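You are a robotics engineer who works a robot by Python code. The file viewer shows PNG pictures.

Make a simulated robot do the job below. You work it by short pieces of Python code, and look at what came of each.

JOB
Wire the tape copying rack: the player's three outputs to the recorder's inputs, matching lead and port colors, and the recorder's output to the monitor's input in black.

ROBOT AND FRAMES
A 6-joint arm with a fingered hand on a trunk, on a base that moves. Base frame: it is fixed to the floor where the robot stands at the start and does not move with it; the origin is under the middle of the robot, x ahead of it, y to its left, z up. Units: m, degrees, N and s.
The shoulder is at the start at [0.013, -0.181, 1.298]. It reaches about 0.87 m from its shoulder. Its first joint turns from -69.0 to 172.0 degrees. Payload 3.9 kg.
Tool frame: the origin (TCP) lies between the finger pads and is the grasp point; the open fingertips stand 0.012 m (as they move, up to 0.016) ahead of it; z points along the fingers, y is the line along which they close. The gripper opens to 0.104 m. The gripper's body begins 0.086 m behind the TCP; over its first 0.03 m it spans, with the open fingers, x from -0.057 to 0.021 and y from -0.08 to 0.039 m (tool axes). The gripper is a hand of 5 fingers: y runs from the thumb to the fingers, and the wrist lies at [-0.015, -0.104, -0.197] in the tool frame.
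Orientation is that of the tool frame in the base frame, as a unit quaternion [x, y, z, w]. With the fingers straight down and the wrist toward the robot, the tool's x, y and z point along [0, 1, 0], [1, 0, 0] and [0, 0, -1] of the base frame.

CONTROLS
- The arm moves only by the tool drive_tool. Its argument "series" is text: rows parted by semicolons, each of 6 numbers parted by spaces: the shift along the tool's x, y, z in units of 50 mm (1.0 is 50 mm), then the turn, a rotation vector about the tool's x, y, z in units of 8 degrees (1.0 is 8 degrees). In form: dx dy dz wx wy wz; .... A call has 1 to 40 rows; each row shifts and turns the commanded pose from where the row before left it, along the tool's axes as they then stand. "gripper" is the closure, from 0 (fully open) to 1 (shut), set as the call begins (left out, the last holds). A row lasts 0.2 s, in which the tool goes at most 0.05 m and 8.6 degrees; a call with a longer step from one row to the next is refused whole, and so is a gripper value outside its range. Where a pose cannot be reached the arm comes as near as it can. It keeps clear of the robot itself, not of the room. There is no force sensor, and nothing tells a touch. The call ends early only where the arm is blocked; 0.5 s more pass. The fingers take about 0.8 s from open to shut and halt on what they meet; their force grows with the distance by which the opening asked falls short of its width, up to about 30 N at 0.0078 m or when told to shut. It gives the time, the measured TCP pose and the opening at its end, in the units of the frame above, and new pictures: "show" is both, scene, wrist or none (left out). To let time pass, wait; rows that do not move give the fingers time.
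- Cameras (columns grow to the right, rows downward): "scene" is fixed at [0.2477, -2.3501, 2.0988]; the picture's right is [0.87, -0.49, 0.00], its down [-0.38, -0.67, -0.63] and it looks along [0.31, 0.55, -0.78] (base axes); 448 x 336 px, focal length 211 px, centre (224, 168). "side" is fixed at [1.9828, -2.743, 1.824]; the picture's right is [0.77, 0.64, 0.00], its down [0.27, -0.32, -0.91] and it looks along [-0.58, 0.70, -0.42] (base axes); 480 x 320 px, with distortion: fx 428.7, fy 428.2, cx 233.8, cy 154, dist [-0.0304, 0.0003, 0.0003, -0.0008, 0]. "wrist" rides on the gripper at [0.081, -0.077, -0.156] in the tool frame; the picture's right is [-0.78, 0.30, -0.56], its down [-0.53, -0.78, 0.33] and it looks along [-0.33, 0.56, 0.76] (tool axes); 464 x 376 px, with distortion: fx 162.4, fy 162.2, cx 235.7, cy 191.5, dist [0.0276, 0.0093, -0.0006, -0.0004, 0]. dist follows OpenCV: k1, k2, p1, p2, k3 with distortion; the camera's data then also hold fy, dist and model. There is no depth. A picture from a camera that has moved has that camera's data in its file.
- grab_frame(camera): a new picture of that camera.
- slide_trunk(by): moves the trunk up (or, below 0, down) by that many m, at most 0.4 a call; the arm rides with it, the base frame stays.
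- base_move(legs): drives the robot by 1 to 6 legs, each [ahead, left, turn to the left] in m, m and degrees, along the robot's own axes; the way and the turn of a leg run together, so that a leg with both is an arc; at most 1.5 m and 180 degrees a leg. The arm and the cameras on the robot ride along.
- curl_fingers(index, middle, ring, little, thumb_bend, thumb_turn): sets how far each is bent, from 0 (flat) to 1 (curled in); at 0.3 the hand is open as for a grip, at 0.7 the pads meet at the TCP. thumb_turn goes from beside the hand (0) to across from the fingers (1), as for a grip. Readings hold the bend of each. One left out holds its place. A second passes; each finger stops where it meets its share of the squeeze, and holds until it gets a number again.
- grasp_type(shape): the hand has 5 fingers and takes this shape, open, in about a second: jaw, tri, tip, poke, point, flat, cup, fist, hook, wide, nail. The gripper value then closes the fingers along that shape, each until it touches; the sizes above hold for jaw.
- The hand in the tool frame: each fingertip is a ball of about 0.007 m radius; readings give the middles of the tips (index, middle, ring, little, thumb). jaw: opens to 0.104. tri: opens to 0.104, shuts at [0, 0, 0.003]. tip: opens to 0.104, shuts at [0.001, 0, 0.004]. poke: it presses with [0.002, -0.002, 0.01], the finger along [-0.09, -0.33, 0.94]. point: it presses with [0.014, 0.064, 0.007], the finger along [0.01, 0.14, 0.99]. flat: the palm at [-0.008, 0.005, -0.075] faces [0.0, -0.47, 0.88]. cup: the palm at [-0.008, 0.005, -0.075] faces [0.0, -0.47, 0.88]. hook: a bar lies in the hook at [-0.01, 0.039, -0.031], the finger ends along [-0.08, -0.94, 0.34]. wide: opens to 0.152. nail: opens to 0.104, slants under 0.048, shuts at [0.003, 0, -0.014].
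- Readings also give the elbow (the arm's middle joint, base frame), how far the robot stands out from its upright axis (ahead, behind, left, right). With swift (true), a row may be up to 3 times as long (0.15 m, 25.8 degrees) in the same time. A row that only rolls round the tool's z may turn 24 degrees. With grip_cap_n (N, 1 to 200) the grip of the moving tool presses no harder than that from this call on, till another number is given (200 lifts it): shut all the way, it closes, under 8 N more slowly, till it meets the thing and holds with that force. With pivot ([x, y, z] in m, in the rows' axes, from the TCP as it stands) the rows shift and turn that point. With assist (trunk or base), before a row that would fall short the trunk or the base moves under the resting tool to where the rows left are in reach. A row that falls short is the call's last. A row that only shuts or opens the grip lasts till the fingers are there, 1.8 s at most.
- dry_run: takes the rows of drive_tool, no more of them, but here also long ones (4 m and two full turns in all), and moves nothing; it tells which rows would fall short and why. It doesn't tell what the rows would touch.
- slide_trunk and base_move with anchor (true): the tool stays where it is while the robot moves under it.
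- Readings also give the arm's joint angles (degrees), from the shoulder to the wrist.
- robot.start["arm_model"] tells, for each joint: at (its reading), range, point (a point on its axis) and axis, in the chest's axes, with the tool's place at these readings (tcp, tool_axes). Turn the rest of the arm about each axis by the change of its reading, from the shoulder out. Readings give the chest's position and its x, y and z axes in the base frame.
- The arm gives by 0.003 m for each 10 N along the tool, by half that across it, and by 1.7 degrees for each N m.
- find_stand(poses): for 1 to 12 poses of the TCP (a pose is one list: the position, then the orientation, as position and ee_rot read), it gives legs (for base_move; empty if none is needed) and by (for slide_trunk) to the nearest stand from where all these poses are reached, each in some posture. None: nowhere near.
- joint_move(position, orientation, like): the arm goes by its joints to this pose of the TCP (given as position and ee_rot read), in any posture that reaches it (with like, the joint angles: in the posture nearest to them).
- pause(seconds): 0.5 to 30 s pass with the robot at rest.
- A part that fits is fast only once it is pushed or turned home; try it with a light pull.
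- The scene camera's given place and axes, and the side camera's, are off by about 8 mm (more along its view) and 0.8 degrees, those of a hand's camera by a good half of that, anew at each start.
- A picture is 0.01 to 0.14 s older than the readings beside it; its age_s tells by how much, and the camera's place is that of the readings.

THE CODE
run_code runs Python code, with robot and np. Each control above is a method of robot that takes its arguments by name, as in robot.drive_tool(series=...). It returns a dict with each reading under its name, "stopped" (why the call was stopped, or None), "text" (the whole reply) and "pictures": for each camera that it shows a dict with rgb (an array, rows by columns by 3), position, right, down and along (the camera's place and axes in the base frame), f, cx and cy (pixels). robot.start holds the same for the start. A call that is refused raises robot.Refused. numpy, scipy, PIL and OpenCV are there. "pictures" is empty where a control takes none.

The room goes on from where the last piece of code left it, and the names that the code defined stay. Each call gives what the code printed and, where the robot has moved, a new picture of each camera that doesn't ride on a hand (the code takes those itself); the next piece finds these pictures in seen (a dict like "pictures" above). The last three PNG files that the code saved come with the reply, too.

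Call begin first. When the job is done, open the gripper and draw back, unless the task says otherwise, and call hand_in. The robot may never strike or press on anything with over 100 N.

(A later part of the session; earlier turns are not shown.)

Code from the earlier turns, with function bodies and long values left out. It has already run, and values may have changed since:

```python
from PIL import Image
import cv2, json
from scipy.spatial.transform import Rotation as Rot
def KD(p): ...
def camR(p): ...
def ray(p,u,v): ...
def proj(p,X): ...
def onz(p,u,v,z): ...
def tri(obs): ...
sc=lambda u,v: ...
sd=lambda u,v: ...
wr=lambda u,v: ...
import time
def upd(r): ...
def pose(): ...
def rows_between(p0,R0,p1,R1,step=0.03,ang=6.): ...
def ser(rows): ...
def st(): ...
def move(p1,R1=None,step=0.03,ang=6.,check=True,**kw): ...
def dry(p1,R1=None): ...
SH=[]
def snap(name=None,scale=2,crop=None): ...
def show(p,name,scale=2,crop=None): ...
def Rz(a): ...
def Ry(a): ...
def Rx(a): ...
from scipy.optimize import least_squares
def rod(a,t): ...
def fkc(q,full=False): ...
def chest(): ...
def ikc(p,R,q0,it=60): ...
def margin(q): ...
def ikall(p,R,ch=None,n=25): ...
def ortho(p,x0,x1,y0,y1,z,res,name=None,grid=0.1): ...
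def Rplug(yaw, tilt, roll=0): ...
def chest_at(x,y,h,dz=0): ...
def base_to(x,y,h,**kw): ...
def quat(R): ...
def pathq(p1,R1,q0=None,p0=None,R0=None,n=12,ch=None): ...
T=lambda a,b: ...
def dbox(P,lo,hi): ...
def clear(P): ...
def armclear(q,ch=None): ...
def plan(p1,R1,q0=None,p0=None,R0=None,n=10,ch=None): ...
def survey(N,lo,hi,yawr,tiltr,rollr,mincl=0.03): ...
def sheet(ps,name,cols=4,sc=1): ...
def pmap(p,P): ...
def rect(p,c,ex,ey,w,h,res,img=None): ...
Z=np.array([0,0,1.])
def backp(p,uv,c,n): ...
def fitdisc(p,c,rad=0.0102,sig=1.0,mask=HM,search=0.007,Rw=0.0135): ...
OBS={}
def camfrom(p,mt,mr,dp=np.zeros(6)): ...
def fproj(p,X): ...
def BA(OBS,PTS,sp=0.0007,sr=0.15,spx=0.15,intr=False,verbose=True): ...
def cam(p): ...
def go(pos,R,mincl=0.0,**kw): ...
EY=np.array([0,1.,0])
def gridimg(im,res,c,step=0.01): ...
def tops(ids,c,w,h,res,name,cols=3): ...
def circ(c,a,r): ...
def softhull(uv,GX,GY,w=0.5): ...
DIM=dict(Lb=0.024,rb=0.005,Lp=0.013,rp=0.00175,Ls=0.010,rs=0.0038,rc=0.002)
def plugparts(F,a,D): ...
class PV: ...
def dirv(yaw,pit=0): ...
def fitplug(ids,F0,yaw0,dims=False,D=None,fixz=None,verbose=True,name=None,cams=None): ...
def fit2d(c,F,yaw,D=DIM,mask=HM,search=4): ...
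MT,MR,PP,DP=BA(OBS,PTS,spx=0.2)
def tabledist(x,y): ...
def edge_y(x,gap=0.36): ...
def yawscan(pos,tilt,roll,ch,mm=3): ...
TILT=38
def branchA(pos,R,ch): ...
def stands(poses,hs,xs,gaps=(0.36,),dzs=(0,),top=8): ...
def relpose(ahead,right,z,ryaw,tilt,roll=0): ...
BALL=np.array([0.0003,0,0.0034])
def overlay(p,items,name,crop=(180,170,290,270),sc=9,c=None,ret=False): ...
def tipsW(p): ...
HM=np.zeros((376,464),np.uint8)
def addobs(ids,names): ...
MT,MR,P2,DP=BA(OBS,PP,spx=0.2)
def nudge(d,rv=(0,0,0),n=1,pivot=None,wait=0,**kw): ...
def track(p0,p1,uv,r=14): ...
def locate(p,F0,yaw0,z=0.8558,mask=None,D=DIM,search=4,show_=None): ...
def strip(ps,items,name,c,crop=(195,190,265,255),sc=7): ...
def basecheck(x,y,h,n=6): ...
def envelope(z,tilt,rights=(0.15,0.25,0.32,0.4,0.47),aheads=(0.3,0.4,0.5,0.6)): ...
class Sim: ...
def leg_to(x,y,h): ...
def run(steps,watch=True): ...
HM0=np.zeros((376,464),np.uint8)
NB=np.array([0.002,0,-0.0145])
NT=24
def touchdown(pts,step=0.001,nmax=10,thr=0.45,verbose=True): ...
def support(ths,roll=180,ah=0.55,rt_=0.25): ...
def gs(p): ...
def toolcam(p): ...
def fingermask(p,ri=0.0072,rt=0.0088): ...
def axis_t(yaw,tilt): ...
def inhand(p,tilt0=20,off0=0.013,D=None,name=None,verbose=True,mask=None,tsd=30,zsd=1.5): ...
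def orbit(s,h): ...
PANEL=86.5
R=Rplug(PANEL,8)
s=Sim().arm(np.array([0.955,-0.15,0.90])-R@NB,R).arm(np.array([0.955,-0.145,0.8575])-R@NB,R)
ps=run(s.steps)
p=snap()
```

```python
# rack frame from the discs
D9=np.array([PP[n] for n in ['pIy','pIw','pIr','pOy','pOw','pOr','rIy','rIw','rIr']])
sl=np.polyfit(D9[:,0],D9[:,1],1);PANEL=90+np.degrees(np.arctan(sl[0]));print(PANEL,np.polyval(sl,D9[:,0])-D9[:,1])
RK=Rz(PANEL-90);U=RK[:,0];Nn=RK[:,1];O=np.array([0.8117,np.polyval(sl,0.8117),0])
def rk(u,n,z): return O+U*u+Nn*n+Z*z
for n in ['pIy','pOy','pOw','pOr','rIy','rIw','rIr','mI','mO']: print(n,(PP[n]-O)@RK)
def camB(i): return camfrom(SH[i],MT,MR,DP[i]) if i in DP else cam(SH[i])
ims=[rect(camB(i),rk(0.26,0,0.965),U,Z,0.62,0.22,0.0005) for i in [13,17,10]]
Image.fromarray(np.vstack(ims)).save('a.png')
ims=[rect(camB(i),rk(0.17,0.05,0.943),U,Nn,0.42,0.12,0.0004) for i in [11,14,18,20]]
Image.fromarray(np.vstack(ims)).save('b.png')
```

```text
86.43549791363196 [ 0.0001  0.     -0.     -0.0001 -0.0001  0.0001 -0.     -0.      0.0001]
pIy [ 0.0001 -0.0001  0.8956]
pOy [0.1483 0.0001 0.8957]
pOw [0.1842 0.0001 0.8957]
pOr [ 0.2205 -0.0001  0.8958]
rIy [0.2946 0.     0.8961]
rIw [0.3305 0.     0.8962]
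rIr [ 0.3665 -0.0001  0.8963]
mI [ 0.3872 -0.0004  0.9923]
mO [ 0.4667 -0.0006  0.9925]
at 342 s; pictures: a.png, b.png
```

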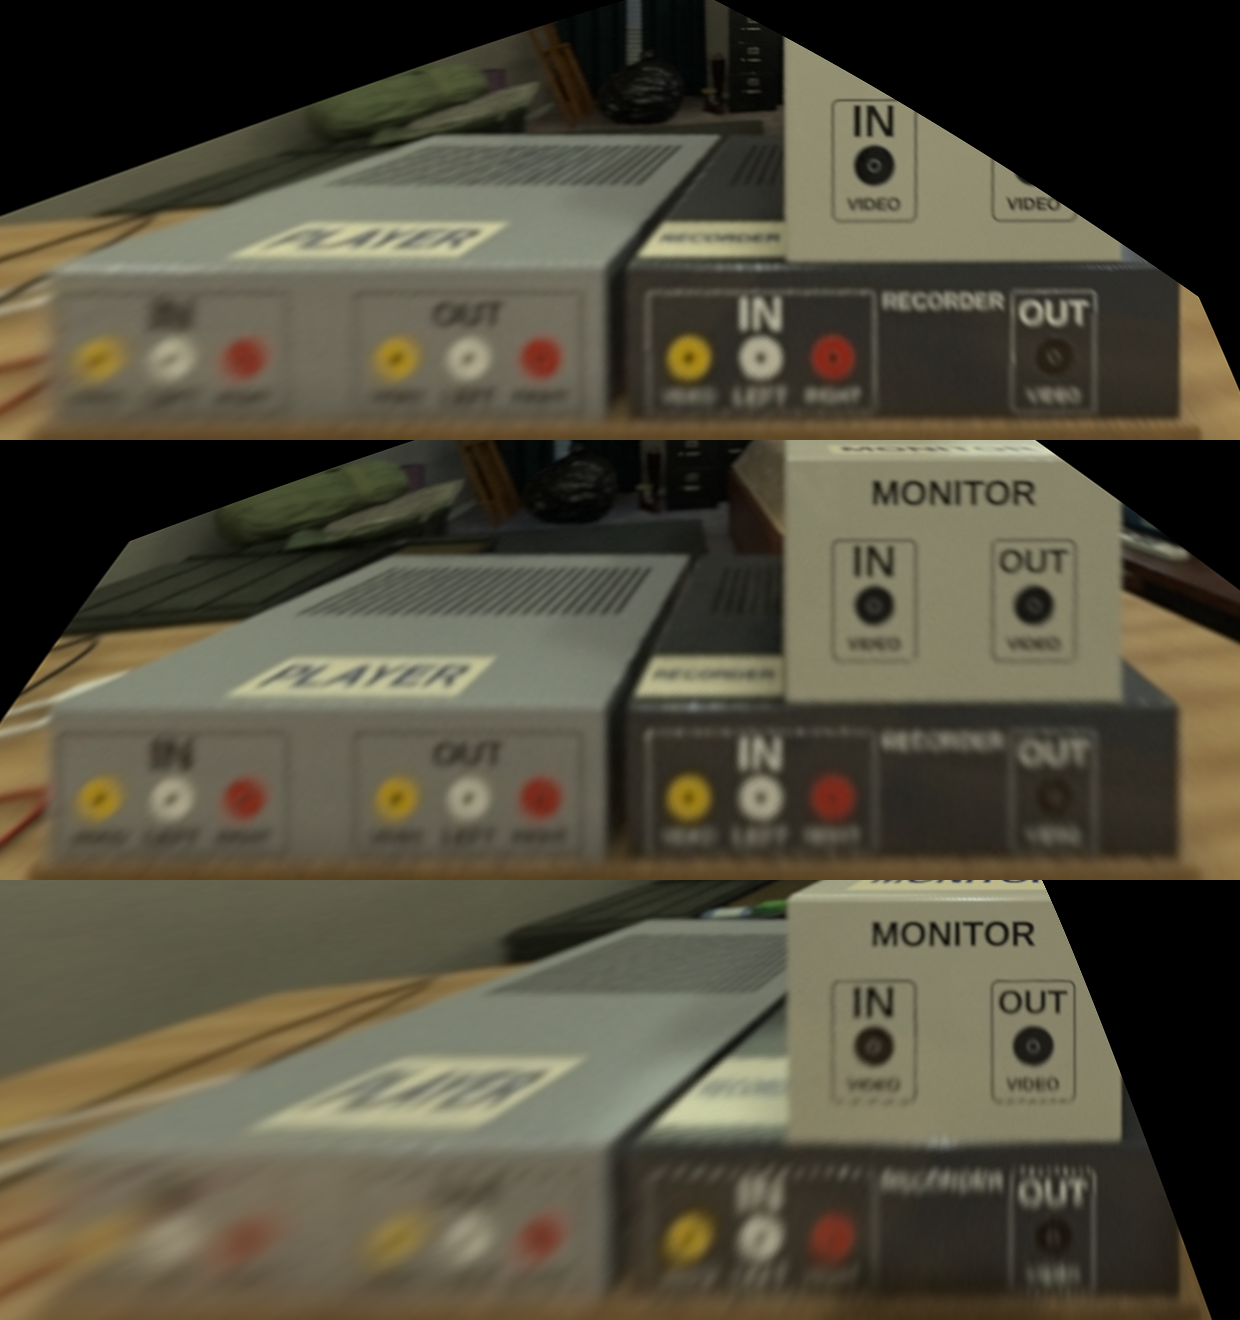

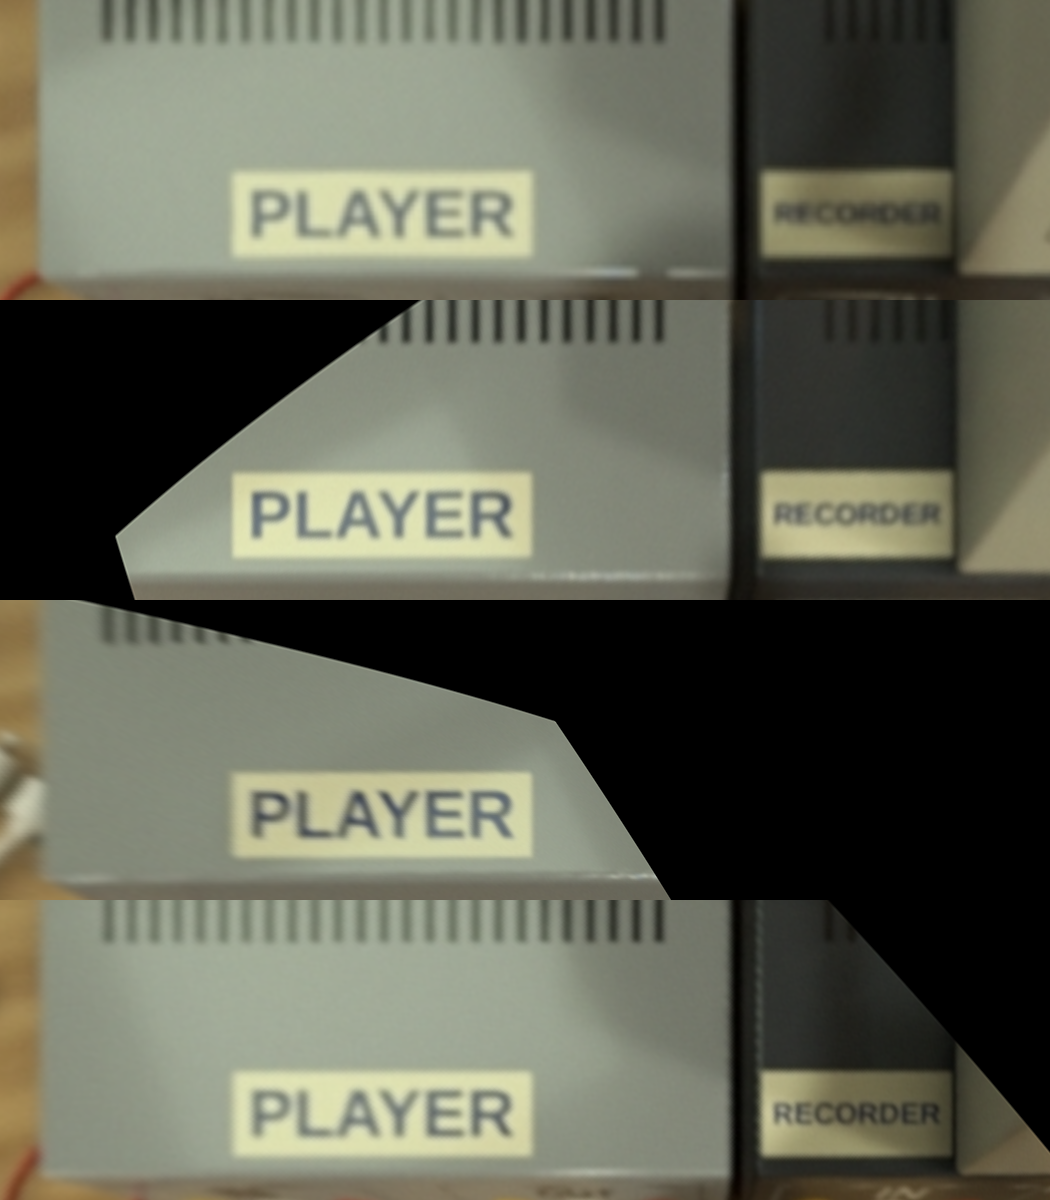

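```python
LM={}
def addlm(n,u,nn,z,hw,hh,top=False): LM[n]=dict(X=rk(u,nn,z),e1=U,e2=Nn if top else Z,nr=Z if top else -Nn,hw=hw,hh=hh)
for n,u,z,hw,hh in [('tpI',0.035,0.9185,0.016,0.010),('tpO',0.1835,0.918,0.021,0.010),('trI',0.330,0.9185,0.016,0.0105),('tR1',0.406,0.9245,0.016,0.008),('tR2',0.436,0.9245,0.016,0.008),('trO',0.4765,0.919,0.024,0.011),('trV',0.4765,0.8775,0.018,0.007),
                    ('tmI',0.387,1.0145,0.016,0.010),('tmO',0.467,1.0145,0.019,0.010),('tmV1',0.387,0.973,0.018,0.007),('tmV2',0.467,0.973,0.018,0.007),('tM1',0.402,1.048,0.02,0.010),('tM2',0.452,1.048,0.02,0.010)]: addlm(n,u,0,z,hw,hh)
for j,u in enumerate([0.063,0.09,0.115,0.14,0.164]): addlm('top%d'%j,u,0.026,0.943,0.016,0.020,True)
for j,u in enumerate([0.277,0.300,0.322]): addlm('topr%d'%j,u,0.026,0.943,0.015,0.020,True)
PP['rO']=rk(0.477,0,0.8965)
for n in ['pIy','pIw','pIr','pOy','pOw','pOr','rIy','rIw','rIr','mI','mO']:
    LM['d'+n]=dict(X=PP[n].copy(),e1=U,e2=Z,nr=-Nn,hw=0.0135,hh=0.013)
def corners(L,k=1.0): return np.array([L['X']+k*(i*L['hw']*L['e1']+j*L['hh']*L['e2']) for i,j in [(-1,-1),(1,-1),(1,1),(-1,1)]])
def visible(c,L,mask,mins=0.15):
    d=np.array(c['position'])-L['X'];s=d@L['nr']/np.linalg.norm(d)
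    if s<mins: return 0
    uv=fproj(c,corners(L))
    if uv.min()<4 or uv[:,0].max()>459 or uv[:,1].max()>371: return 0
    m=np.zeros((376,464),np.uint8);cv2.fillPoly(m,[np.round(uv).astype(np.int32)],1)
    if (m&mask).any(): return 0
    # hidden behind the monitor?
    if L['nr'][2]>0.5:
        for t in np.linspace(0.05,1,20):
            if dbox((L['X']+L['hw']*U+t*d-O)@RK,(0.343,0,0.94),(0.511,0.22,1.065))==0: return 0
    Jm=np.c_[fproj(c,L['X']+1e-3*L['e1'])[0]-fproj(c,L['X'])[0],fproj(c,L['X']+1e-3*L['e2'])[0]-fproj(c,L['X'])[0]]
    return np.linalg.svd(Jm)[1].min()
for n,L in LM.items():
    best=max(range(7,21),key=lambda i:visible(camB(i),dict(L,hw=L['hw']*1.1,hh=L['hh']*1.1),HM));L['ref']=best;L['refcam']=camB(best);L['X0']=L['X'].copy()
def match(c,L,mask=None,search=4):
    mask=HM if mask is None else mask
    if visible(c,L,mask)<0.1: return None
    uv=fproj(c,corners(L));x0,y0=np.floor(uv.min(0)).astype(int)-3;x1,y1=np.ceil(uv.max(0)).astype(int)+4
    GX,GY=np.meshgrid(x0+(np.arange((x1-x0)*2)+0.5)/2-0.5,y0+(np.arange((y1-y0)*2)+0.5)/2-0.5)
    W=backp(c,np.stack([GX,GY],-1),L['X'],L['nr']).reshape(*GX.shape,3)
    ru,rv=pmap(L['refcam'],W+(L['X0']-L['X']))
    T=cv2.remap(L['refcam']['rgb'].astype('f4'),ru.astype('f4'),rv.astype('f4'),cv2.INTER_CUBIC,borderMode=cv2.BORDER_REPLICATE)
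    T=cv2.resize(cv2.GaussianBlur(T,(0,0),1.3),(x1-x0,y1-y0),interpolation=cv2.INTER_AREA)
    m=np.zeros((y1-y0,x1-x0),np.uint8);cv2.fillPoly(m,[np.round((uv-[x0,y0])*16).astype(np.int32)],1,8,4);m=m>0
    if m.sum()<40: return None
    yy,xx=np.nonzero(m);t=T[m];px=(xx-xx.mean())/20;py=(yy-yy.mean())/20
    I=c['rgb'].astype('f4');Qs=[np.linalg.qr(np.c_[np.ones(len(t)),px,py])[0]]*3
    tc=np.stack([t[:,k]-Qs[k]@(Qs[k].T@t[:,k]) for k in range(3)],1).ravel();tc/=np.linalg.norm(tc)
    from scipy.ndimage import map_coordinates
    xa,ya=max(x0-10,0),max(y0-10,0);sub=I[ya:y1+10,xa:x1+10]
    from scipy.ndimage import spline_filter
    sp=[spline_filter(sub[...,k],3,mode='nearest') for k in range(3)]
    def vec(s_):
        v=np.stack([map_coordinates(sp[k],[yy+y0-ya+s_[1],xx+x0-xa+s_[0]],order=3,prefilter=False,mode='nearest') for k in range(3)],1)
        v=(v-Qs[0]@(Qs[0].T@v)).ravel();return v/np.linalg.norm(v)
    G=[np.array([i,j],float) for i in np.arange(-search,search+.1,1.) for j in np.arange(-search,search+.1,1.)]
    s0=max(G,key=lambda g:vec(g)@tc)
    s=least_squares(lambda x:vec(x)-tc,s0+0.01,max_nfev=15,xtol=1e-4,diff_step=None)
    return fproj(c,L['X'])[0]+s.x,float(vec(s.x)@tc)
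t0=time.time();O2={k:v for k,v in OBS.items()};PTS=dict(PP)
for n,L in LM.items():
    if n[0]=='d': continue
    PTS[n]=L['X'];s=n+' ref %d'%L['ref']
    for i in list(range(7,21)):
        f=match(camB(i),L,search=2)
        if f is not None and f[1]>0.88: O2[(i,n)]=f[0];s+=' %d:%s'%(i,np.round(f[0]-fproj(camB(i),L['X'])[0],1))
    print(s)
print(time.time()-t0)
```

```text
tpI ref 14 7:[-0.   0.2] 8:[ 0.2 -0.2] 9:[ 0.1 -0.1] 10:[ 0.1 -0.3] 11:[ 0.1 -0.3] 12:[0.1 0.1] 13:[ 0.1 -0.2] 14:[ 0.1 -0.1] 15:[-0.1  0.2] 16:[0.1 0. ] 17:[ 0.1 -0. ] 18:[0.1 0. ] 19:[0.1 0.2] 20:[-0.1  0.1]
tpO ref 18 7:[-0. -0.] 8:[-0. -0.] 9:[-0. -0.] 10:[ 0. -0.] 11:[-0.2 -0. ] 12:[0.  0.1] 13:[ 0.  -0.1] 14:[ 0. -0.] 15:[ 0.1 -0.1] 16:[ 0. -0.] 17:[ 0.  -0.1] 18:[0. 0.] 19:[ 0. -0.] 20:[ 0.1 -0.1]
trI ref 9 7:[-0.   0.1] 8:[-0.1  0.1] 9:[0. 0.] 10:[-0.  0.] 11:[0.  0.1] 12:[-0.   0.1] 13:[ 0.1 -0. ] 14:[0.  0.1] 15:[ 0.1 -0.1] 16:[ 0.1 -0. ] 17:[-0.  0.] 19:[0.1 0. ] 20:[-0.2  0.4]
tR1 ref 13 7:[-0.1 -0. ] 8:[-0.2  0.4] 10:[-0.   0.3] 11:[-0.1 -0.1] 12:[-0.1  0.1] 13:[ 0. -0.] 14:[-0.   0.1] 16:[ 0.1 -0. ] 17:[-0.1  0.1] 19:[0.1 0. ]
tR2 ref 13 7:[-0.1  0.5] 8:[-0.1  1.9] 10:[-0.1  0.3] 11:[0.4 0.2] 12:[-0.3  0.3] 13:[-0. -0.] 14:[ 0.1 -0. ] 16:[-0.  -0.1] 17:[-0.1  0. ] 19:[-0.1 -0.1]
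trO ref 13 7:[0.1 0.1] 8:[ 0.4 -0.1] 10:[-0.2  0.4] 11:[0.2 0.4] 12:[-0.1  0.2] 13:[-0.  0.] 16:[ 0.  -0.1] 17:[-0.  0.]
trV ref 13 7:[0.  0.1] 8:[-0.3 -0.2] 10:[-0.1  0.2] 11:[-0.1  0.5] 12:[ 0.1 -0.2] 13:[ 0. -0.] 14:[ 0.1 -0.2] 16:[-0.  -0.1] 17:[ 0. -0.]
tmI ref 10 7:[-0.1 -0.2] 8:[-0.2 -0.2] 10:[ 0. -0.] 11:[-0.2 -0.4] 12:[ 0.4 -0.5] 17:[-0.3 -0.4]
tmO ref 10 7:[-0.2 -0.2] 8:[-0.1 -0.3] 10:[-0. -0.] 12:[ 0.6 -0.5] 17:[-0.1 -0.5]
tmV1 ref 13 7:[0.1 0. ] 8:[ 0.1 -0.1] 10:[0.2 0. ] 11:[0.1 0. ] 12:[0.1 0.1] 13:[ 0. -0.] 14:[ 0.2 -0.1] 16:[-0.  -0.2] 17:[ 0.  -0.1] 19:[-0. -0.]
tmV2 ref 10 7:[-0.1 -0.1] 8:[-0.  -0.3] 10:[-0. -0.] 12:[ 0.5 -0.3] 17:[ 0.  -0.4]
tM1 ref 10 7:[-0.2 -0.2] 8:[-0.1 -0.3] 10:[ 0. -0.] 17:[-0.3 -0.5]
tM2 ref 10 7:[-0.2 -0.2] 8:[-0.1 -0.4] 10:[0. 0.] 17:[-0.2 -0.6]
top0 ref 11 7:[0.4 0.2] 8:[0.3 0.2] 9:[ 0.3 -0.4] 10:[ 0.2 -0.4] 11:[ 0. -0.] 12:[-0.2  0.3] 13:[ 0.2 -0.4] 15:[ 0.5 -0.2] 16:[ 0.4 -0.2] 17:[ 0.5 -0.1] 18:[0.3 0.1] 19:[ 0.2 -0.2] 20:[ 0.  -0.2]
top1 ref 14 7:[0.3 0.1] 8:[0.2 0.1] 9:[ 0.1 -0.5] 10:[ 0.2 -0.6] 11:[-0.3 -0.1] 12:[-0.3  0.2] 13:[ 0.  -0.5] 14:[-0. -0.] 15:[ 0.3 -0.4] 16:[ 0.3 -0.2] 17:[ 0.4 -0.2] 18:[-0.  -0.1] 19:[ 0.1 -0.2] 20:[-0.1 -0.4]
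top2 ref 14 7:[0.3 0.1] 8:[0.2 0.1] 9:[ 0.1 -0.6] 10:[ 0.2 -0.6] 11:[-0.2 -0.1] 12:[-0.2  0.2] 13:[ 0.  -0.5] 14:[ 0. -0.] 15:[ 0.3 -0.4] 16:[ 0.3 -0.3] 17:[ 0.4 -0.2] 18:[-0.1 -0.1] 19:[ 0.1 -0.2] 20:[-0.1 -0.3]
top3 ref 14 8:[ 0.1 -0. ] 9:[ 0.1 -0.6] 10:[ 0.2 -0.7] 11:[-0.2 -0.1] 12:[-0.2  0.1] 13:[-0.  -0.5] 14:[-0.  0.] 15:[ 0.2 -0.5] 16:[ 0.2 -0.3] 17:[ 0.5 -0.4] 18:[-0.1 -0.2] 19:[ 0.1 -0.3] 20:[-0.1 -0.3]
top4 ref 18 7:[ 0.2 -0. ] 8:[0.1 0.1] 9:[ 0.2 -0.5] 10:[ 0.2 -0.6] 11:[-0.1 -0.1] 12:[-0.2  0.2] 13:[ 0.1 -0.4] 14:[0.1 0.1] 15:[ 0.3 -0.4] 16:[ 0.3 -0.2] 17:[ 0.4 -0.2] 18:[0. 0.] 19:[ 0.1 -0.2] 20:[-0.1 -0.2]
topr0 ref 15 7:[0.2 0.4] 8:[0.1 0.5] 9:[ 0.4 -0.1] 10:[ 0.3 -0.3] 11:[-0.1  0.5] 12:[-0.6  0.5] 13:[0.4 0. ] 14:[-0.2  0.6] 15:[-0.   0.1] 16:[0.5 0.5] 17:[0.1 0.3] 19:[0.4 0.2] 20:[-0.7  0.5]
topr1 ref 20 7:[ 0.5 -0.7] 8:[ 0.3 -0.7] 10:[-0.2  3.6] 11:[0.1 0.2] 12:[0.1 0.1] 13:[-0.1 -0.7] 14:[ 0.3 -0.1] 16:[ 0.2 -0.5] 17:[ 0.6 -0.5] 19:[ 0.1 -0.5] 20:[0. 0.]
topr2 ref 20 7:[-0.2  2. ] 8:[ 0.1 -0.7] 11:[ 0.  -0.1] 12:[ 0.1 -0. ] 13:[0.5 0.2] 14:[ 0.1 -0.1] 16:[ 0.2 -0.3] 17:[ 0.3 -0.3] 19:[-0.1 -0.5] 20:[0. 0.]
6.034592390060425
at 342 s; pictures: none, as the robot has not moved
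```

```python
HMA=cv2.dilate(np.maximum(HM,HM0),np.ones((5,5),np.uint8))
for i in [87,88,89,90,94,22,23,24,25,26,28]:
    c=camB(i);k=0
    for n,L in LM.items():
        f=match(c,L,HMA,search=3)
        if f is not None and f[1]>0.93 and (n[0]!='d' or (i,n[1:]) not in O2): O2[(i,n[1:] if n[0]=='d' else n)]=f[0];k+=1
    print(i,k,end='; ')
for k in [(8,'tR2'),(10,'topr1'),(7,'topr2')]: O2.pop(k,None)
t0=time.time();MT,MR,P2,DP=BA(O2,PTS,spx=0.15);print(time.time()-t0)
for n in P2: print(n,np.round((P2[n]-O)@RK,4),end='; ')
```

```text
87 0; 88 15; 89 14; 90 30; 94 24; 22 0; 23 0; 24 0; 25 10; 26 1; 28 5; mount [ 1.1383 -1.1163 -1.9132  5.6736  9.1682 -6.8881 -0.      0.      0.      0.    ] sd [0.4043 0.3775 0.5094 1.211  0.9704 1.0816 1.     1.     1.     1.    ] px rms 0.166415036593333
7 [-0.7 -0.  -0.2] [-0.07 -0.02  0.06] 0.11 30
8 [-0.2  0.2  0.3] [0.01 0.01 0.05] 0.13 31
9 [ 0.7 -1.8 -0.4] [-0.02  0.15  0.1 ] 0.06 18
10 [-0.  -1.   0.9] [ 0.01 -0.06  0.05] 0.08 27
11 [-0.1 -0.3  0.3] [ 0.1  -0.11 -0.  ] 0.2 27
12 [-0.1  1.3  1. ] [0.02 0.05 0.04] 0.11 30
13 [0.  0.4 1. ] [0.06 0.03 0.03] 0.13 25
14 [ 0.3  0.  -0.1] [ 0.02 -0.02 -0.03] 0.07 23
15 [-0.4 -0.2 -0.2] [-0.04  0.01 -0.07] 0.06 18
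16 [0.3 0.4 0.1] [ 0.02 -0.08  0.02] 0.06 25
17 [-0.4 -0.8 -0.7] [ 0.02 -0.02  0.06] 0.06 32
18 [ 0.5  0.6 -0. ] [0.01 0.1  0.08] 0.05 13
19 [ 0.5  1.  -1.1] [ 0.03 -0.06  0.01] 0.06 21
20 [0.  0.3 0.4] [ 0.03 -0.06  0.  ] 0.17 17
21 [-0.2 -0.2  0.8] [ 0.01 -0.01  0.05] 0.13 4
22 [ 0.8  0.9 -0.9] [-0.23 -0.05 -0.03] 0.37 5
23 [-0.5 -0.4 -0.1] [0.04 0.02 0.02] 0.1 4
24 [0.6 0.  0.2] [-0.06  0.07 -0.09] 0.12 6
25 [ 0.5 -0.9 -0.1] [0.07 0.16 0.1 ] 0.39 19
26 [-0.5  0.3  0.6] [-0.03  0.02 -0.17] 0.13 8
27 [0.7 0.1 0.1] [-0.01 -0.06 -0.03] 0.08 2
28 [-0.2 -0.5 -0.2] [0.07 0.09 0.07] 0.11 10
30 [-0.3 -0.1 -1. ] [-0.08  0.06 -0.22] 0.25 4
31 [-0.6  0.1 -1.1] [ 0.03  0.06 -0.23] 0.09 3
32 [-0.5 -0.6  0.5] [-0.05 -0.04  0.09] 0.59 3
88 [ 0.4 -0.2  0.2] [-0.    0.06 -0.14] 0.19 15
89 [ 0.6 -0.3  0.5] [-0.01  0.04  0.01] 0.25 14
90 [-0.7  0.5 -0.5] [-0.07 -0.04 -0.16] 0.29 30
94 [-0.2  1.1 -0.6] [ 0.   -0.04  0.07] 0.11 24
27.488718271255493
K1 [-0.2339 -0.0176  0.8563]; K2 [-0.202   0.0072  0.8545]; R1 [-0.1686 -0.181   0.8548]; R2 [-0.13   -0.1827  0.8546]; W1 [-0.1847  0.1278  0.8557]; W2 [-0.2166  0.1515  0.8547]; Y1 [-0.2352 -0.137   0.8564]; Y2 [-0.2051 -0.1105  0.8568]; mI [ 0.3872 -0.      0.9922]; mO [ 0.467  -0.      0.9923]; pIr [ 0.0721 -0.0001  0.8955]; pIw [ 0.0361 -0.0001  0.8958]; pIy [ 0.     -0.0002  0.8957]; pOr [0.2202 0.0002 0.8955]; pOw [0.1841 0.0002 0.8957]; pOy [ 0.1483 -0.      0.8959]; rIr [0.3664 0.0002 0.8962]; rIw [0.3305 0.0002 0.8961]; rIy [0.2945 0.0002 0.896 ]; tM1 [ 0.4022 -0.0001  1.0486]; tM2 [0.4523 0.     1.0486]; tR1 [0.4059 0.0005 0.9243]; tR2 [0.436  0.0001 0.9245]; tmI [ 0.3872 -0.      1.0151]; tmO [ 0.4674 -0.0001  1.0151]; tmV1 [ 0.387  -0.      0.9731]; tmV2 [0.4674 0.0001 0.9733]; top0 [0.0619 0.0267 0.9418]; top1 [0.089  0.0272 0.9418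]; top2 [0.1142 0.0272 0.9419]; top3 [0.1394 0.0272 0.9418]; top4 [0.1634 0.027  0.9419]; topr0 [0.2762 0.0274 0.9417]; topr1 [0.3006 0.0258 0.943 ]; topr2 [0.3224 0.0265 0.9426]; tpI [ 0.0348 -0.0001  0.9184]; tpO [0.1833 0.0003 0.9177]; trI [0.3299 0.0003 0.9183]; trO [0.4766 0.0003 0.9188]; trV [0.4766 0.0003 0.8775];
at 342 s; pictures: none, as the robot has not moved
```

```python
for n,L in LM.items():
    k=n[1:] if n[0]=='d' else n
    L['X']=P2[k].copy();L['refcam']=camB(L['ref'])
    L['X0']=backp(L['refcam'],np.array([O2[(L['ref'],k)]]),L['X'],L['nr'])[0] if (L['ref'],k) in O2 else L['X'].copy()
for n in P2:
    if n in PP: PP[n]=P2[n]
PP['rO']=rk(0.4768,0.0003,0.8962)
USED=set()
def fix(p,mask=None,verbose=False,thr=0.9):
    c=cam(p);X=[];UV=[];names=[]
    for n,L in LM.items():
        if n[0]=='d' and n[1:] in USED: continue
        f=match(c,L,HMA if mask is None else mask,search=3)
        if f is not None and f[1]>thr: X.append(L['X']);UV.append(f[0]);names.append(n)
    if len(X)<3: print('fix: only',names);p['fix']=c;p['ftcp'],p['fR']=p['tcp'],p['R'];return c
    X=np.array(X);UV=np.array(UV)
    def res(x): return np.r_[(fproj(camfrom(p,MT,MR,x*1e-3),X)-UV).ravel()/0.12,x[:3]/1.0,np.degrees(x[3:]*1e-3)/0.15]
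    s=least_squares(res,np.zeros(6));s=least_squares(res,s.x,loss='cauchy',f_scale=2.0)
    c=camfrom(p,MT,MR,s.x*1e-3);e=fproj(c,X)-UV
    p['fix']=c;p['ftcp']=p['tcp']+s.x[:3]*1e-3;p['fR']=Rot.from_rotvec(s.x[3:]*1e-3).as_matrix()@p['R']
    if verbose: print('fix',p['id'],len(X),'dp',np.round(s.x[:3],1),np.round(np.degrees(s.x[3:]*1e-3),2),'med px %.2f'%np.median(np.linalg.norm(e,axis=1)))
    return c
def locate(p,F0,yaw0,z=0.8557,mask=None,D=DIM,search=4,c=None):
    c=c or p.get('fix') or cam(p);F=np.array(F0,float);F[2]=z;yaw=np.radians(yaw0);mask=HM if mask is None else mask
    for it in range(2):
        v=PV(c,F,dirv(yaw),D,mask,pad=6 if it==0 else 4.5)
        def un(x):
            y=yaw+x[2]*0.05;return F+1e-3*np.array([x[0],x[1],0])+(dirv(y)-dirv(yaw))*0.0125,y
        def f(x):
            F_,y=un(x);return v.res(F_,dirv(y),D)
        def jac(x):
            r0=f(x);return np.stack([(f(x+0.05*e)-r0)/0.05 for e in np.eye(3)],1)
        x0=np.zeros(3)
        if it==0 and search:
            G=[np.array([i,j,0],float) for i in np.arange(-search,search+1,2) for j in np.arange(-search,search+1,2)];x0=min(G,key=lambda g:(f(g)**2).sum())
        s=least_squares(f,x0,jac=jac,max_nfev=15,xtol=1e-3);F,yaw=un(s.x)
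    print('F',F,'yaw %.1f rms %.1f frac %.2f'%(np.degrees(yaw),np.sqrt(np.mean(s.fun**2)),v.frac))
    return F,np.degrees(yaw)
p=SH[94];fix(p,verbose=True)
F,yw=locate(p,[0.962,-0.138,0.856],62);a=dirv(np.radians(yw));M=F-a*0.0135
R=Rplug(yw,TILT,4)
print(plan(np.r_[M[:2],0.89]-R@BALL,R))
overlay(p,[(F,a)],'a',c=p['fix'])
```

```text
fix 94 25 dp [-0.2  1.1 -0.6] [ 0.01 -0.04  0.07] med px 0.07
F [ 0.9612 -0.1387  0.8557] yaw 60.0 rms 4.1 frac 0.98
(array([ 22.4767,   8.599 ,   0.    ,  72.3917, -39.7457, -89.6842, 139.4398]), 25.31576764157097, np.float64(0.012491081188453462))
at 342 s; pictures: a.png
```

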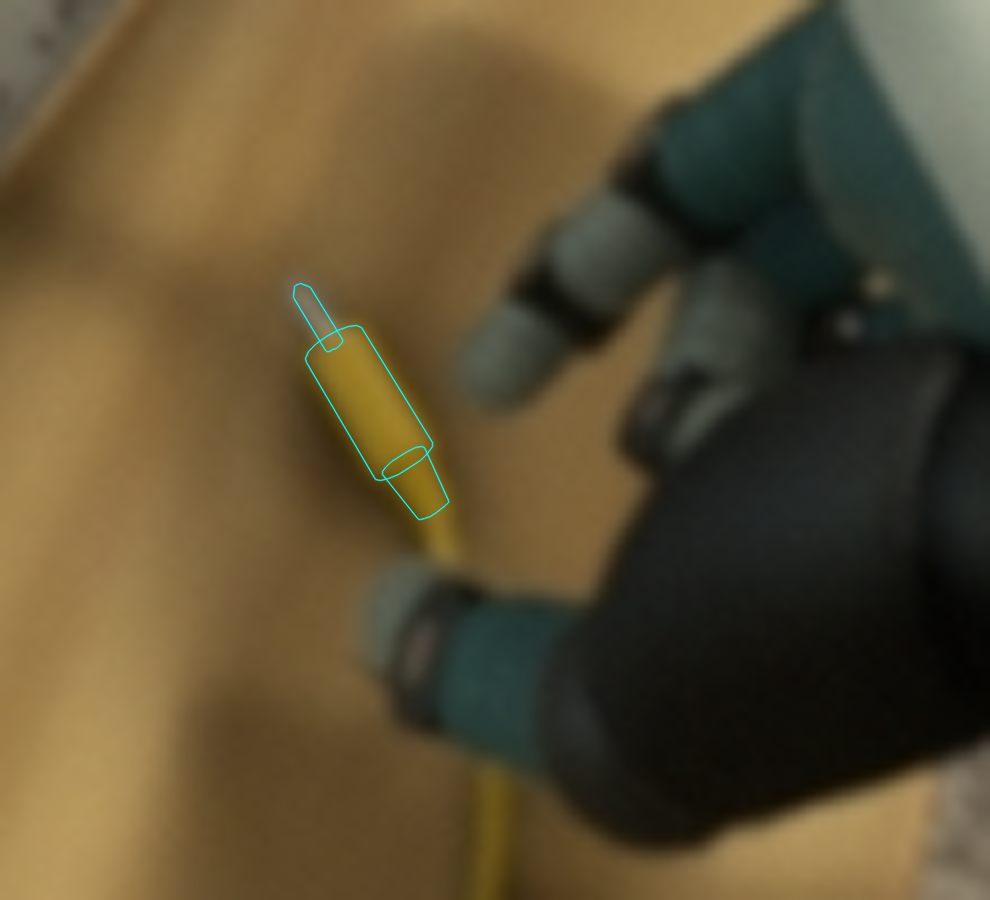

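```python
def look(verbose=False):
    upd(robot.pause(seconds=0.5));p=snap();fix(p,verbose=verbose);return p
def goto_f(p,pos,R=None,n=1,wait=1,**kw):
    # relative move from the visually fixed pose of picture p
    rv=np.zeros(3) if R is None else Rot.from_matrix(R@p['fR'].T).as_rotvec(degrees=True)
    return nudge(np.array(pos)-p['ftcp'],rv,n=n,wait=wait,**kw)
go(np.r_[M[:2],0.89]-R@BALL,R,-0.02)
go(np.r_[M[:2],0.868]-R@BALL,R,-0.05,step=0.01);p=look(True)
F,yw=locate(p,F,yw,mask=fingermask(p));a=dirv(np.radians(yw));M=F-a*0.0135;R=Rplug(yw,TILT,4)
goto_f(p,np.r_[M[:2],0.8565]-R@BALL,R,n=4);p0=look(True)
F,yw=locate(p0,F,yw,mask=fingermask(p0),search=2);a=dirv(np.radians(yw))
print('ball',p0['ftcp']+p0['fR']@BALL,'M',F-a*0.0135,gs(p0))
overlay(p0,[(F,a)],'a',c=p0['fix'])
```

```text
off by 0.0030952153315356376 0.1581362172814938 time: 344.4
position: [0.953, -0.1495, 0.8918]
ee_rot: [0.824, 0.463, 0.264, -0.192]
gripper_width: 0.0203
shape: tip
bend: [0.6, 0.93, 0.95, 0.96, 0.62, 1.0]
fingertips: [[0.0001, 0.0177, 0.004], [-0.0093, -0.003, -0.0472], [-0.0252, -0.0066, -0.0558], [-0.0356, -0.0084, -0.0619], [-0.0006, -0.0198, 0.0028]]
joint angles: [22.5, 8.3, 0.0, 72.7, -40.2, -89.9, 139.4]
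elbow: [0.7937, -0.523, 1.0062]
fix 95 19 dp [-0.8  0.   1.1] [ 0.08 -0.14 -0.01] med px 0.13
F [ 0.9623 -0.1402  0.8557] yaw 57.6 rms 7.1 frac 0.94
fix 96 18 dp [-0.4  1.4 -0.8] [-0.08 -0.1  -0.07] med px 0.10
F [ 0.9623 -0.1406  0.8557] yaw 56.4 rms 8.6 frac 0.94
ball [ 0.9558 -0.1506  0.86  ] M [ 0.9548 -0.1518  0.8557] ('gap 37.6', [-0.0004, 0.0178, 0.0029], [-0.0006, -0.0198, 0.0028])
at 348 s; pictures: scene, side, a.png
```

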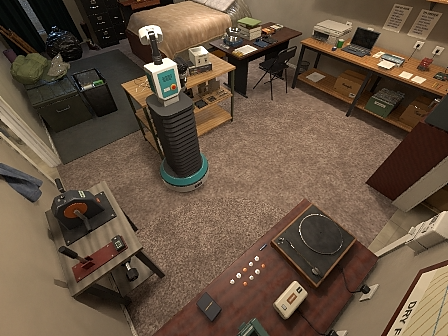

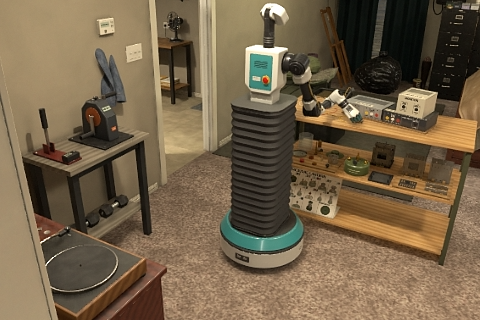

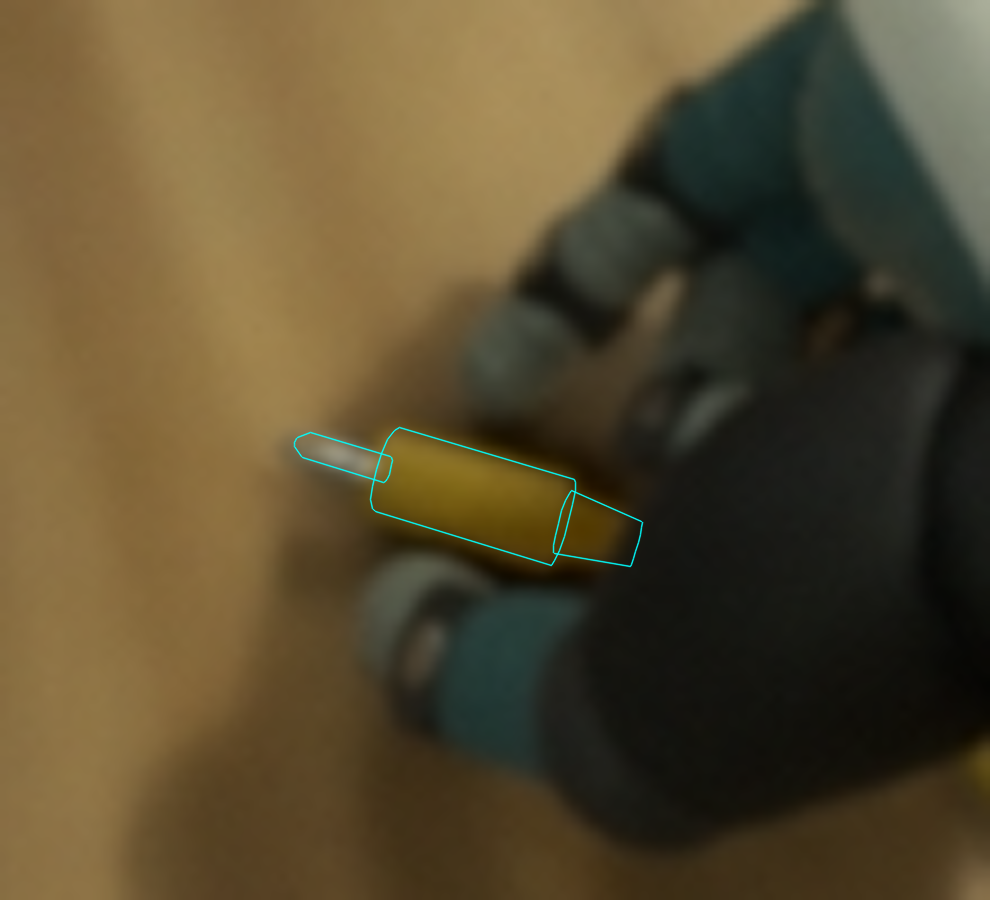

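```python
for z in [0.853,0.856,0.859,0.862]:
    print(z)
    for i in (94,95,96):
        locate(SH[i],F,yw,z=z,mask=fingermask(SH[i]),search=2)
print([SH[i]['fix']['position'] for i in (94,95,96)])
```

```text
0.853
F [ 0.9616 -0.1378  0.853 ] yaw 60.1 rms 4.2 frac 1.00
F [ 0.9635 -0.1401  0.853 ] yaw 57.8 rms 7.0 frac 0.94
F [ 0.9634 -0.1407  0.853 ] yaw 56.4 rms 8.6 frac 0.95
0.856
F [ 0.9612 -0.1388  0.856 ] yaw 60.1 rms 4.1 frac 1.00
F [ 0.9622 -0.1403  0.856 ] yaw 57.7 rms 7.2 frac 0.94
F [ 0.9622 -0.1406  0.856 ] yaw 56.3 rms 8.6 frac 0.94
0.859
F [ 0.9607 -0.1398  0.859 ] yaw 60.1 rms 4.2 frac 0.99
F [ 0.961  -0.1403  0.859 ] yaw 58.0 rms 7.2 frac 0.93
F [ 0.961  -0.1405  0.859 ] yaw 56.3 rms 8.7 frac 0.94
0.862
F [ 0.9603 -0.1407  0.862 ] yaw 60.0 rms 4.2 frac 0.99
F [ 0.9597 -0.1405  0.862 ] yaw 58.1 rms 7.3 frac 0.93
F [ 0.9597 -0.1404  0.862 ] yaw 56.3 rms 8.8 frac 0.94
[array([ 0.9224, -0.2248,  1.1033]), array([ 0.8803, -0.1483,  1.0495]), array([ 0.8801, -0.1457,  1.0412])]
at 348 s; pictures: none, as the robot has not moved
```

```python
nudge([0,0,0.005],wait=1);p=look()
M=F-a*0.0135;R=Rplug(57.5,TILT,0)
goto_f(p,np.r_[M[:2],0.8578]-R@BALL,R,n=2);p0=look(True);print('ball',p0['ftcp']+p0['fR']@BALL,gs(p0))
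upd(robot.drive_tool(series='0 0 0 0 0 0',gripper=1.0,grip_cap_n=5));p1=look(True);print(gs(p1))
F1,yw1=locate(p1,F,yw,mask=fingermask(p1),search=2);a1=dirv(np.radians(yw1))
FT=p1['fR'].T@(F1-p1['ftcp']);AT_=p1['fR'].T@a1;print(FT,AT_)
nudge([0,0,0.012],n=2,wait=1);p2=snap();print(gs(p2))
CROP=(195,190,265,255)
strip([p0,p1,p2],[(FT,AT_)],'a',toolcam(p1),crop=CROP,sc=9)
```

```text
fix 98 17 dp [-0.8  0.8  0.8] [ 0.07 -0.11 -0.02] med px 0.12
ball [ 0.9539 -0.1513  0.86  ] ('gap 35.8', [-0.0005, 0.017, 0.0046], [-0.0004, -0.0187, 0.0021])
fix 99 17 dp [-0.8  0.8  0.7] [ 0.02 -0.17 -0.09] med px 0.12
('gap 21.1', [0.0011, 0.0082, 0.0055], [0.0009, -0.0127, 0.0029])
F [ 0.9634 -0.15    0.8557] yaw 66.1 rms 8.9 frac 0.63
[0.0024 0.0072 0.01  ] [ 0.7762 -0.1493  0.6125]
('gap 21.0', [0.0011, 0.0082, 0.0055], [0.0011, -0.0128, 0.0047])
at 353 s; pictures: scene, side, a.png
```

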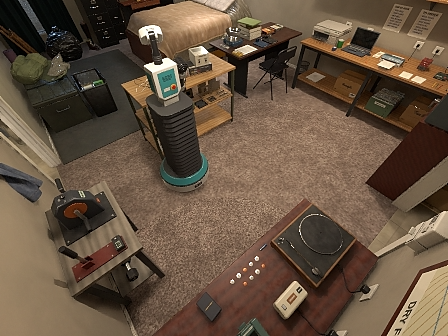

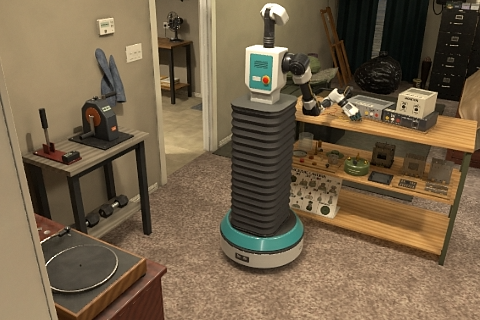

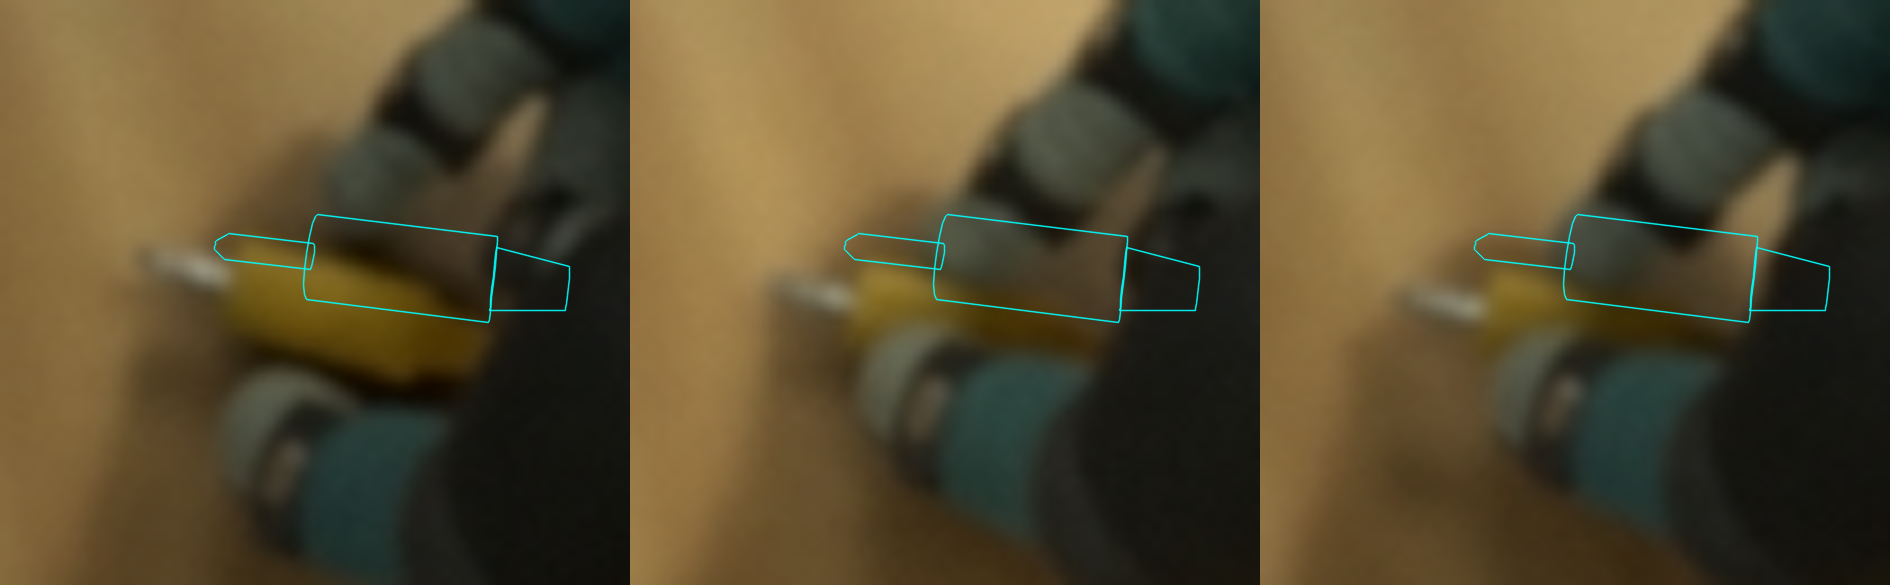

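```python
def zoom(p,items=(),crop=(202,205,242,240),sc=22,c=None,gam=0.75):
    x0,y0,x1,y1=crop;q=dict(p);im=p['rgb'].astype(float)/255;q['rgb']=(np.clip(im**gam,0,1)*255).astype('u1')
    im=overlay(q,list(items),None,crop,sc,c or toolcam(p),True)
    for x in range(x0+(-x0)%5,x1,5): cv2.line(im,(int((x-x0+.5)*sc),0),(int((x-x0+.5)*sc),8),(255,255,255));cv2.putText(im,str(x),(int((x-x0+.5)*sc)-12,20),0,0.4,(255,255,255))
    for y in range(y0+(-y0)%5,y1,5): cv2.line(im,(0,int((y-y0+.5)*sc)),(8,int((y-y0+.5)*sc)),(255,255,255));cv2.putText(im,str(y),(10,int((y-y0+.5)*sc)+4),0,0.4,(255,255,255))
    return im
def save(ims,name,cols=None):
    cols=cols or len(ims);ims=list(ims)
    while len(ims)%cols: ims.append(np.zeros_like(ims[0]))
    Image.fromarray(np.vstack([np.hstack(ims[i:i+cols]) for i in range(0,len(ims),cols)])).save(name+'.png')
F1,yw1=locate(p1,F+[0.0005*0,-0.0,0]+np.array([-0.002,0.0015,0]),yw+3,mask=fingermask(p1),search=0);a1=dirv(np.radians(yw1))
FT=p1['fR'].T@(F1-p1['ftcp']);AT_=p1['fR'].T@a1;print(FT,AT_)
save([zoom(x,[(FT,AT_)],crop=(205,205,250,240),sc=14) for x in (p0,p1,p2)],'a')
```

```text
F [ 0.962  -0.1371  0.8557] yaw 91.1 rms 9.7 frac 0.62
[ 0.0103 -0.0009  0.0162] [ 0.6542 -0.5545  0.5143]
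at 353 s; pictures: a.png
```

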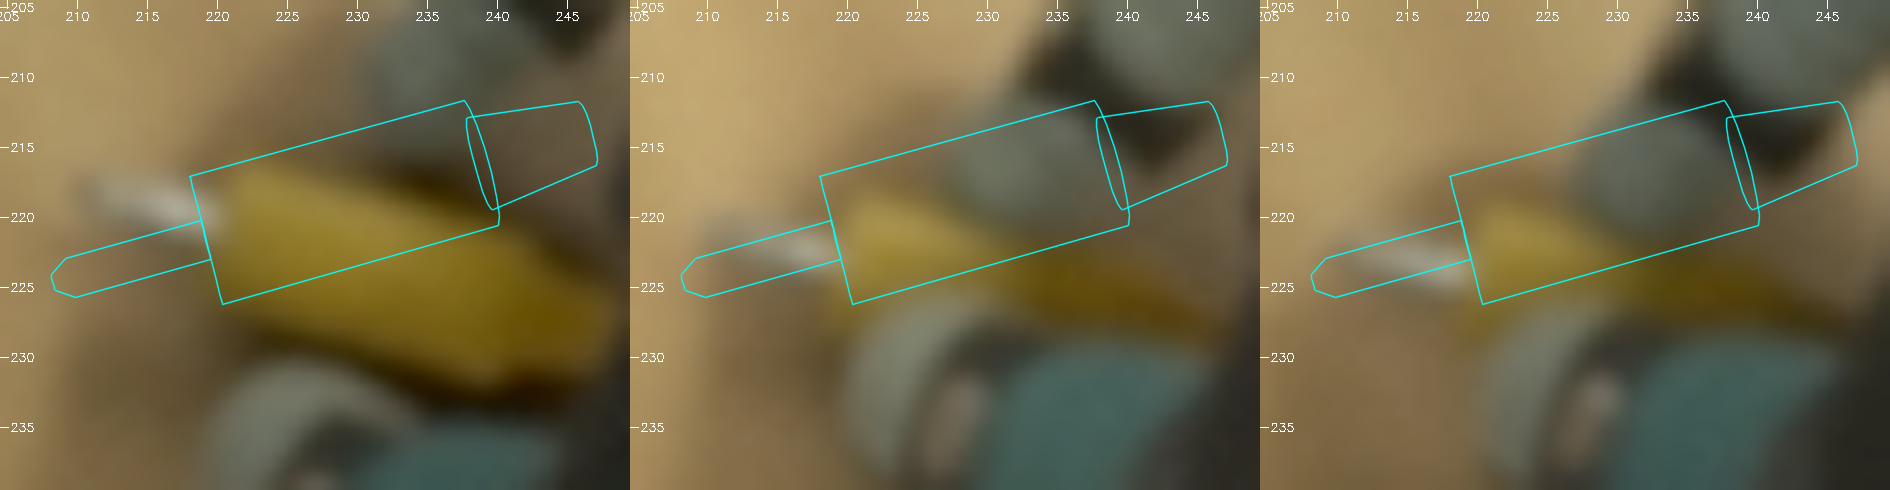

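```python
def plug_from_px(p,tip,root,z=0.8557):
    c=p['fix'];T_,F_=backp(c,np.array([tip,root],float),np.array([0,0,z]),Z)
    print('pin len',round(np.linalg.norm(T_-F_)*1e3,1),'yaw',round(np.degrees(np.arctan2(*(T_-F_)[[1,0]])),1))
    return p['fR'].T@(T_-p['ftcp']),p['fR'].T@(T_-F_)/np.linalg.norm(T_-F_)
TT,AT_=plug_from_px(p1,(209.8,221.3),(219.7,223.4));print(TT,AT_)
def onray(uv,X):
    # point on the tool-frame ray through uv that is nearest to X
    o,d=ray(toolcam(SH[-1]),*uv);return o+d*((X-o)@d)
TT=onray((209.7,222.2),TT+np.array([-0.6,0,0.8])*0.001);print(TT)
def R_for(axis_t,roll,yaw=None):
    # tool orientation that puts axis_t along the port axis
    x=axis_t/np.linalg.norm(axis_t);y=EY-x*(EY@x);y/=np.linalg.norm(y);B=np.c_[x,y,np.cross(x,y)]
    return Rplug(PANEL if yaw is None else yaw,0,roll)@B.T
RI=R_for(AT_,12);port=PP['pOy']
tgt=port-Nn*0.007-RI@TT
print(plan(tgt-Nn*0.02,RI))
go(tgt-Nn*0.02,RI,-0.05,step=0.012,ang=4);p3=look(True);print(gs(p3))
goto_f(p3,tgt,RI,n=2);p4=look(True);print(gs(p4),'tip in rack',(p4['ftcp']+p4['fR']@TT-port)@RK)
def portT(p,n): return p['fR'].T@(PP[n]-p['ftcp'])
save([zoom(x,[TT,portT(x,'pOy')],crop=(180,195,250,245),sc=13) for x in (p3,p4)],'a');show(p4,'b')
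```

```text
pin len 12.7 yaw 61.0
[ 0.0192 -0.0037  0.0232] [ 0.7833 -0.062   0.6185]
[ 0.0185 -0.0044  0.0242]
(array([ 16.7901,  18.1673,   0.    ,  84.4952, -17.6476, -78.2788, 121.7356]), 28.487435022228738, np.float64(-0.005195477287113642))
fix 101 22 dp [-0.7  0.7  0. ] [ 0.15 -0.02 -0.08] med px 0.11
('gap 11.7', [0.0025, 0.0027, 0.0044], [0.001, -0.0087, 0.0023])
fix 102 20 dp [-0.9  0.2 -0.6] [ 0.26 -0.07 -0.12] med px 0.17
('gap 10.6', [0.0025, 0.0027, 0.0044], [0.001, -0.0077, 0.0031]) tip in rack [-0.0005 -0.0069  0.0002]
at 358 s; pictures: scene, side, a.png, b.png
```

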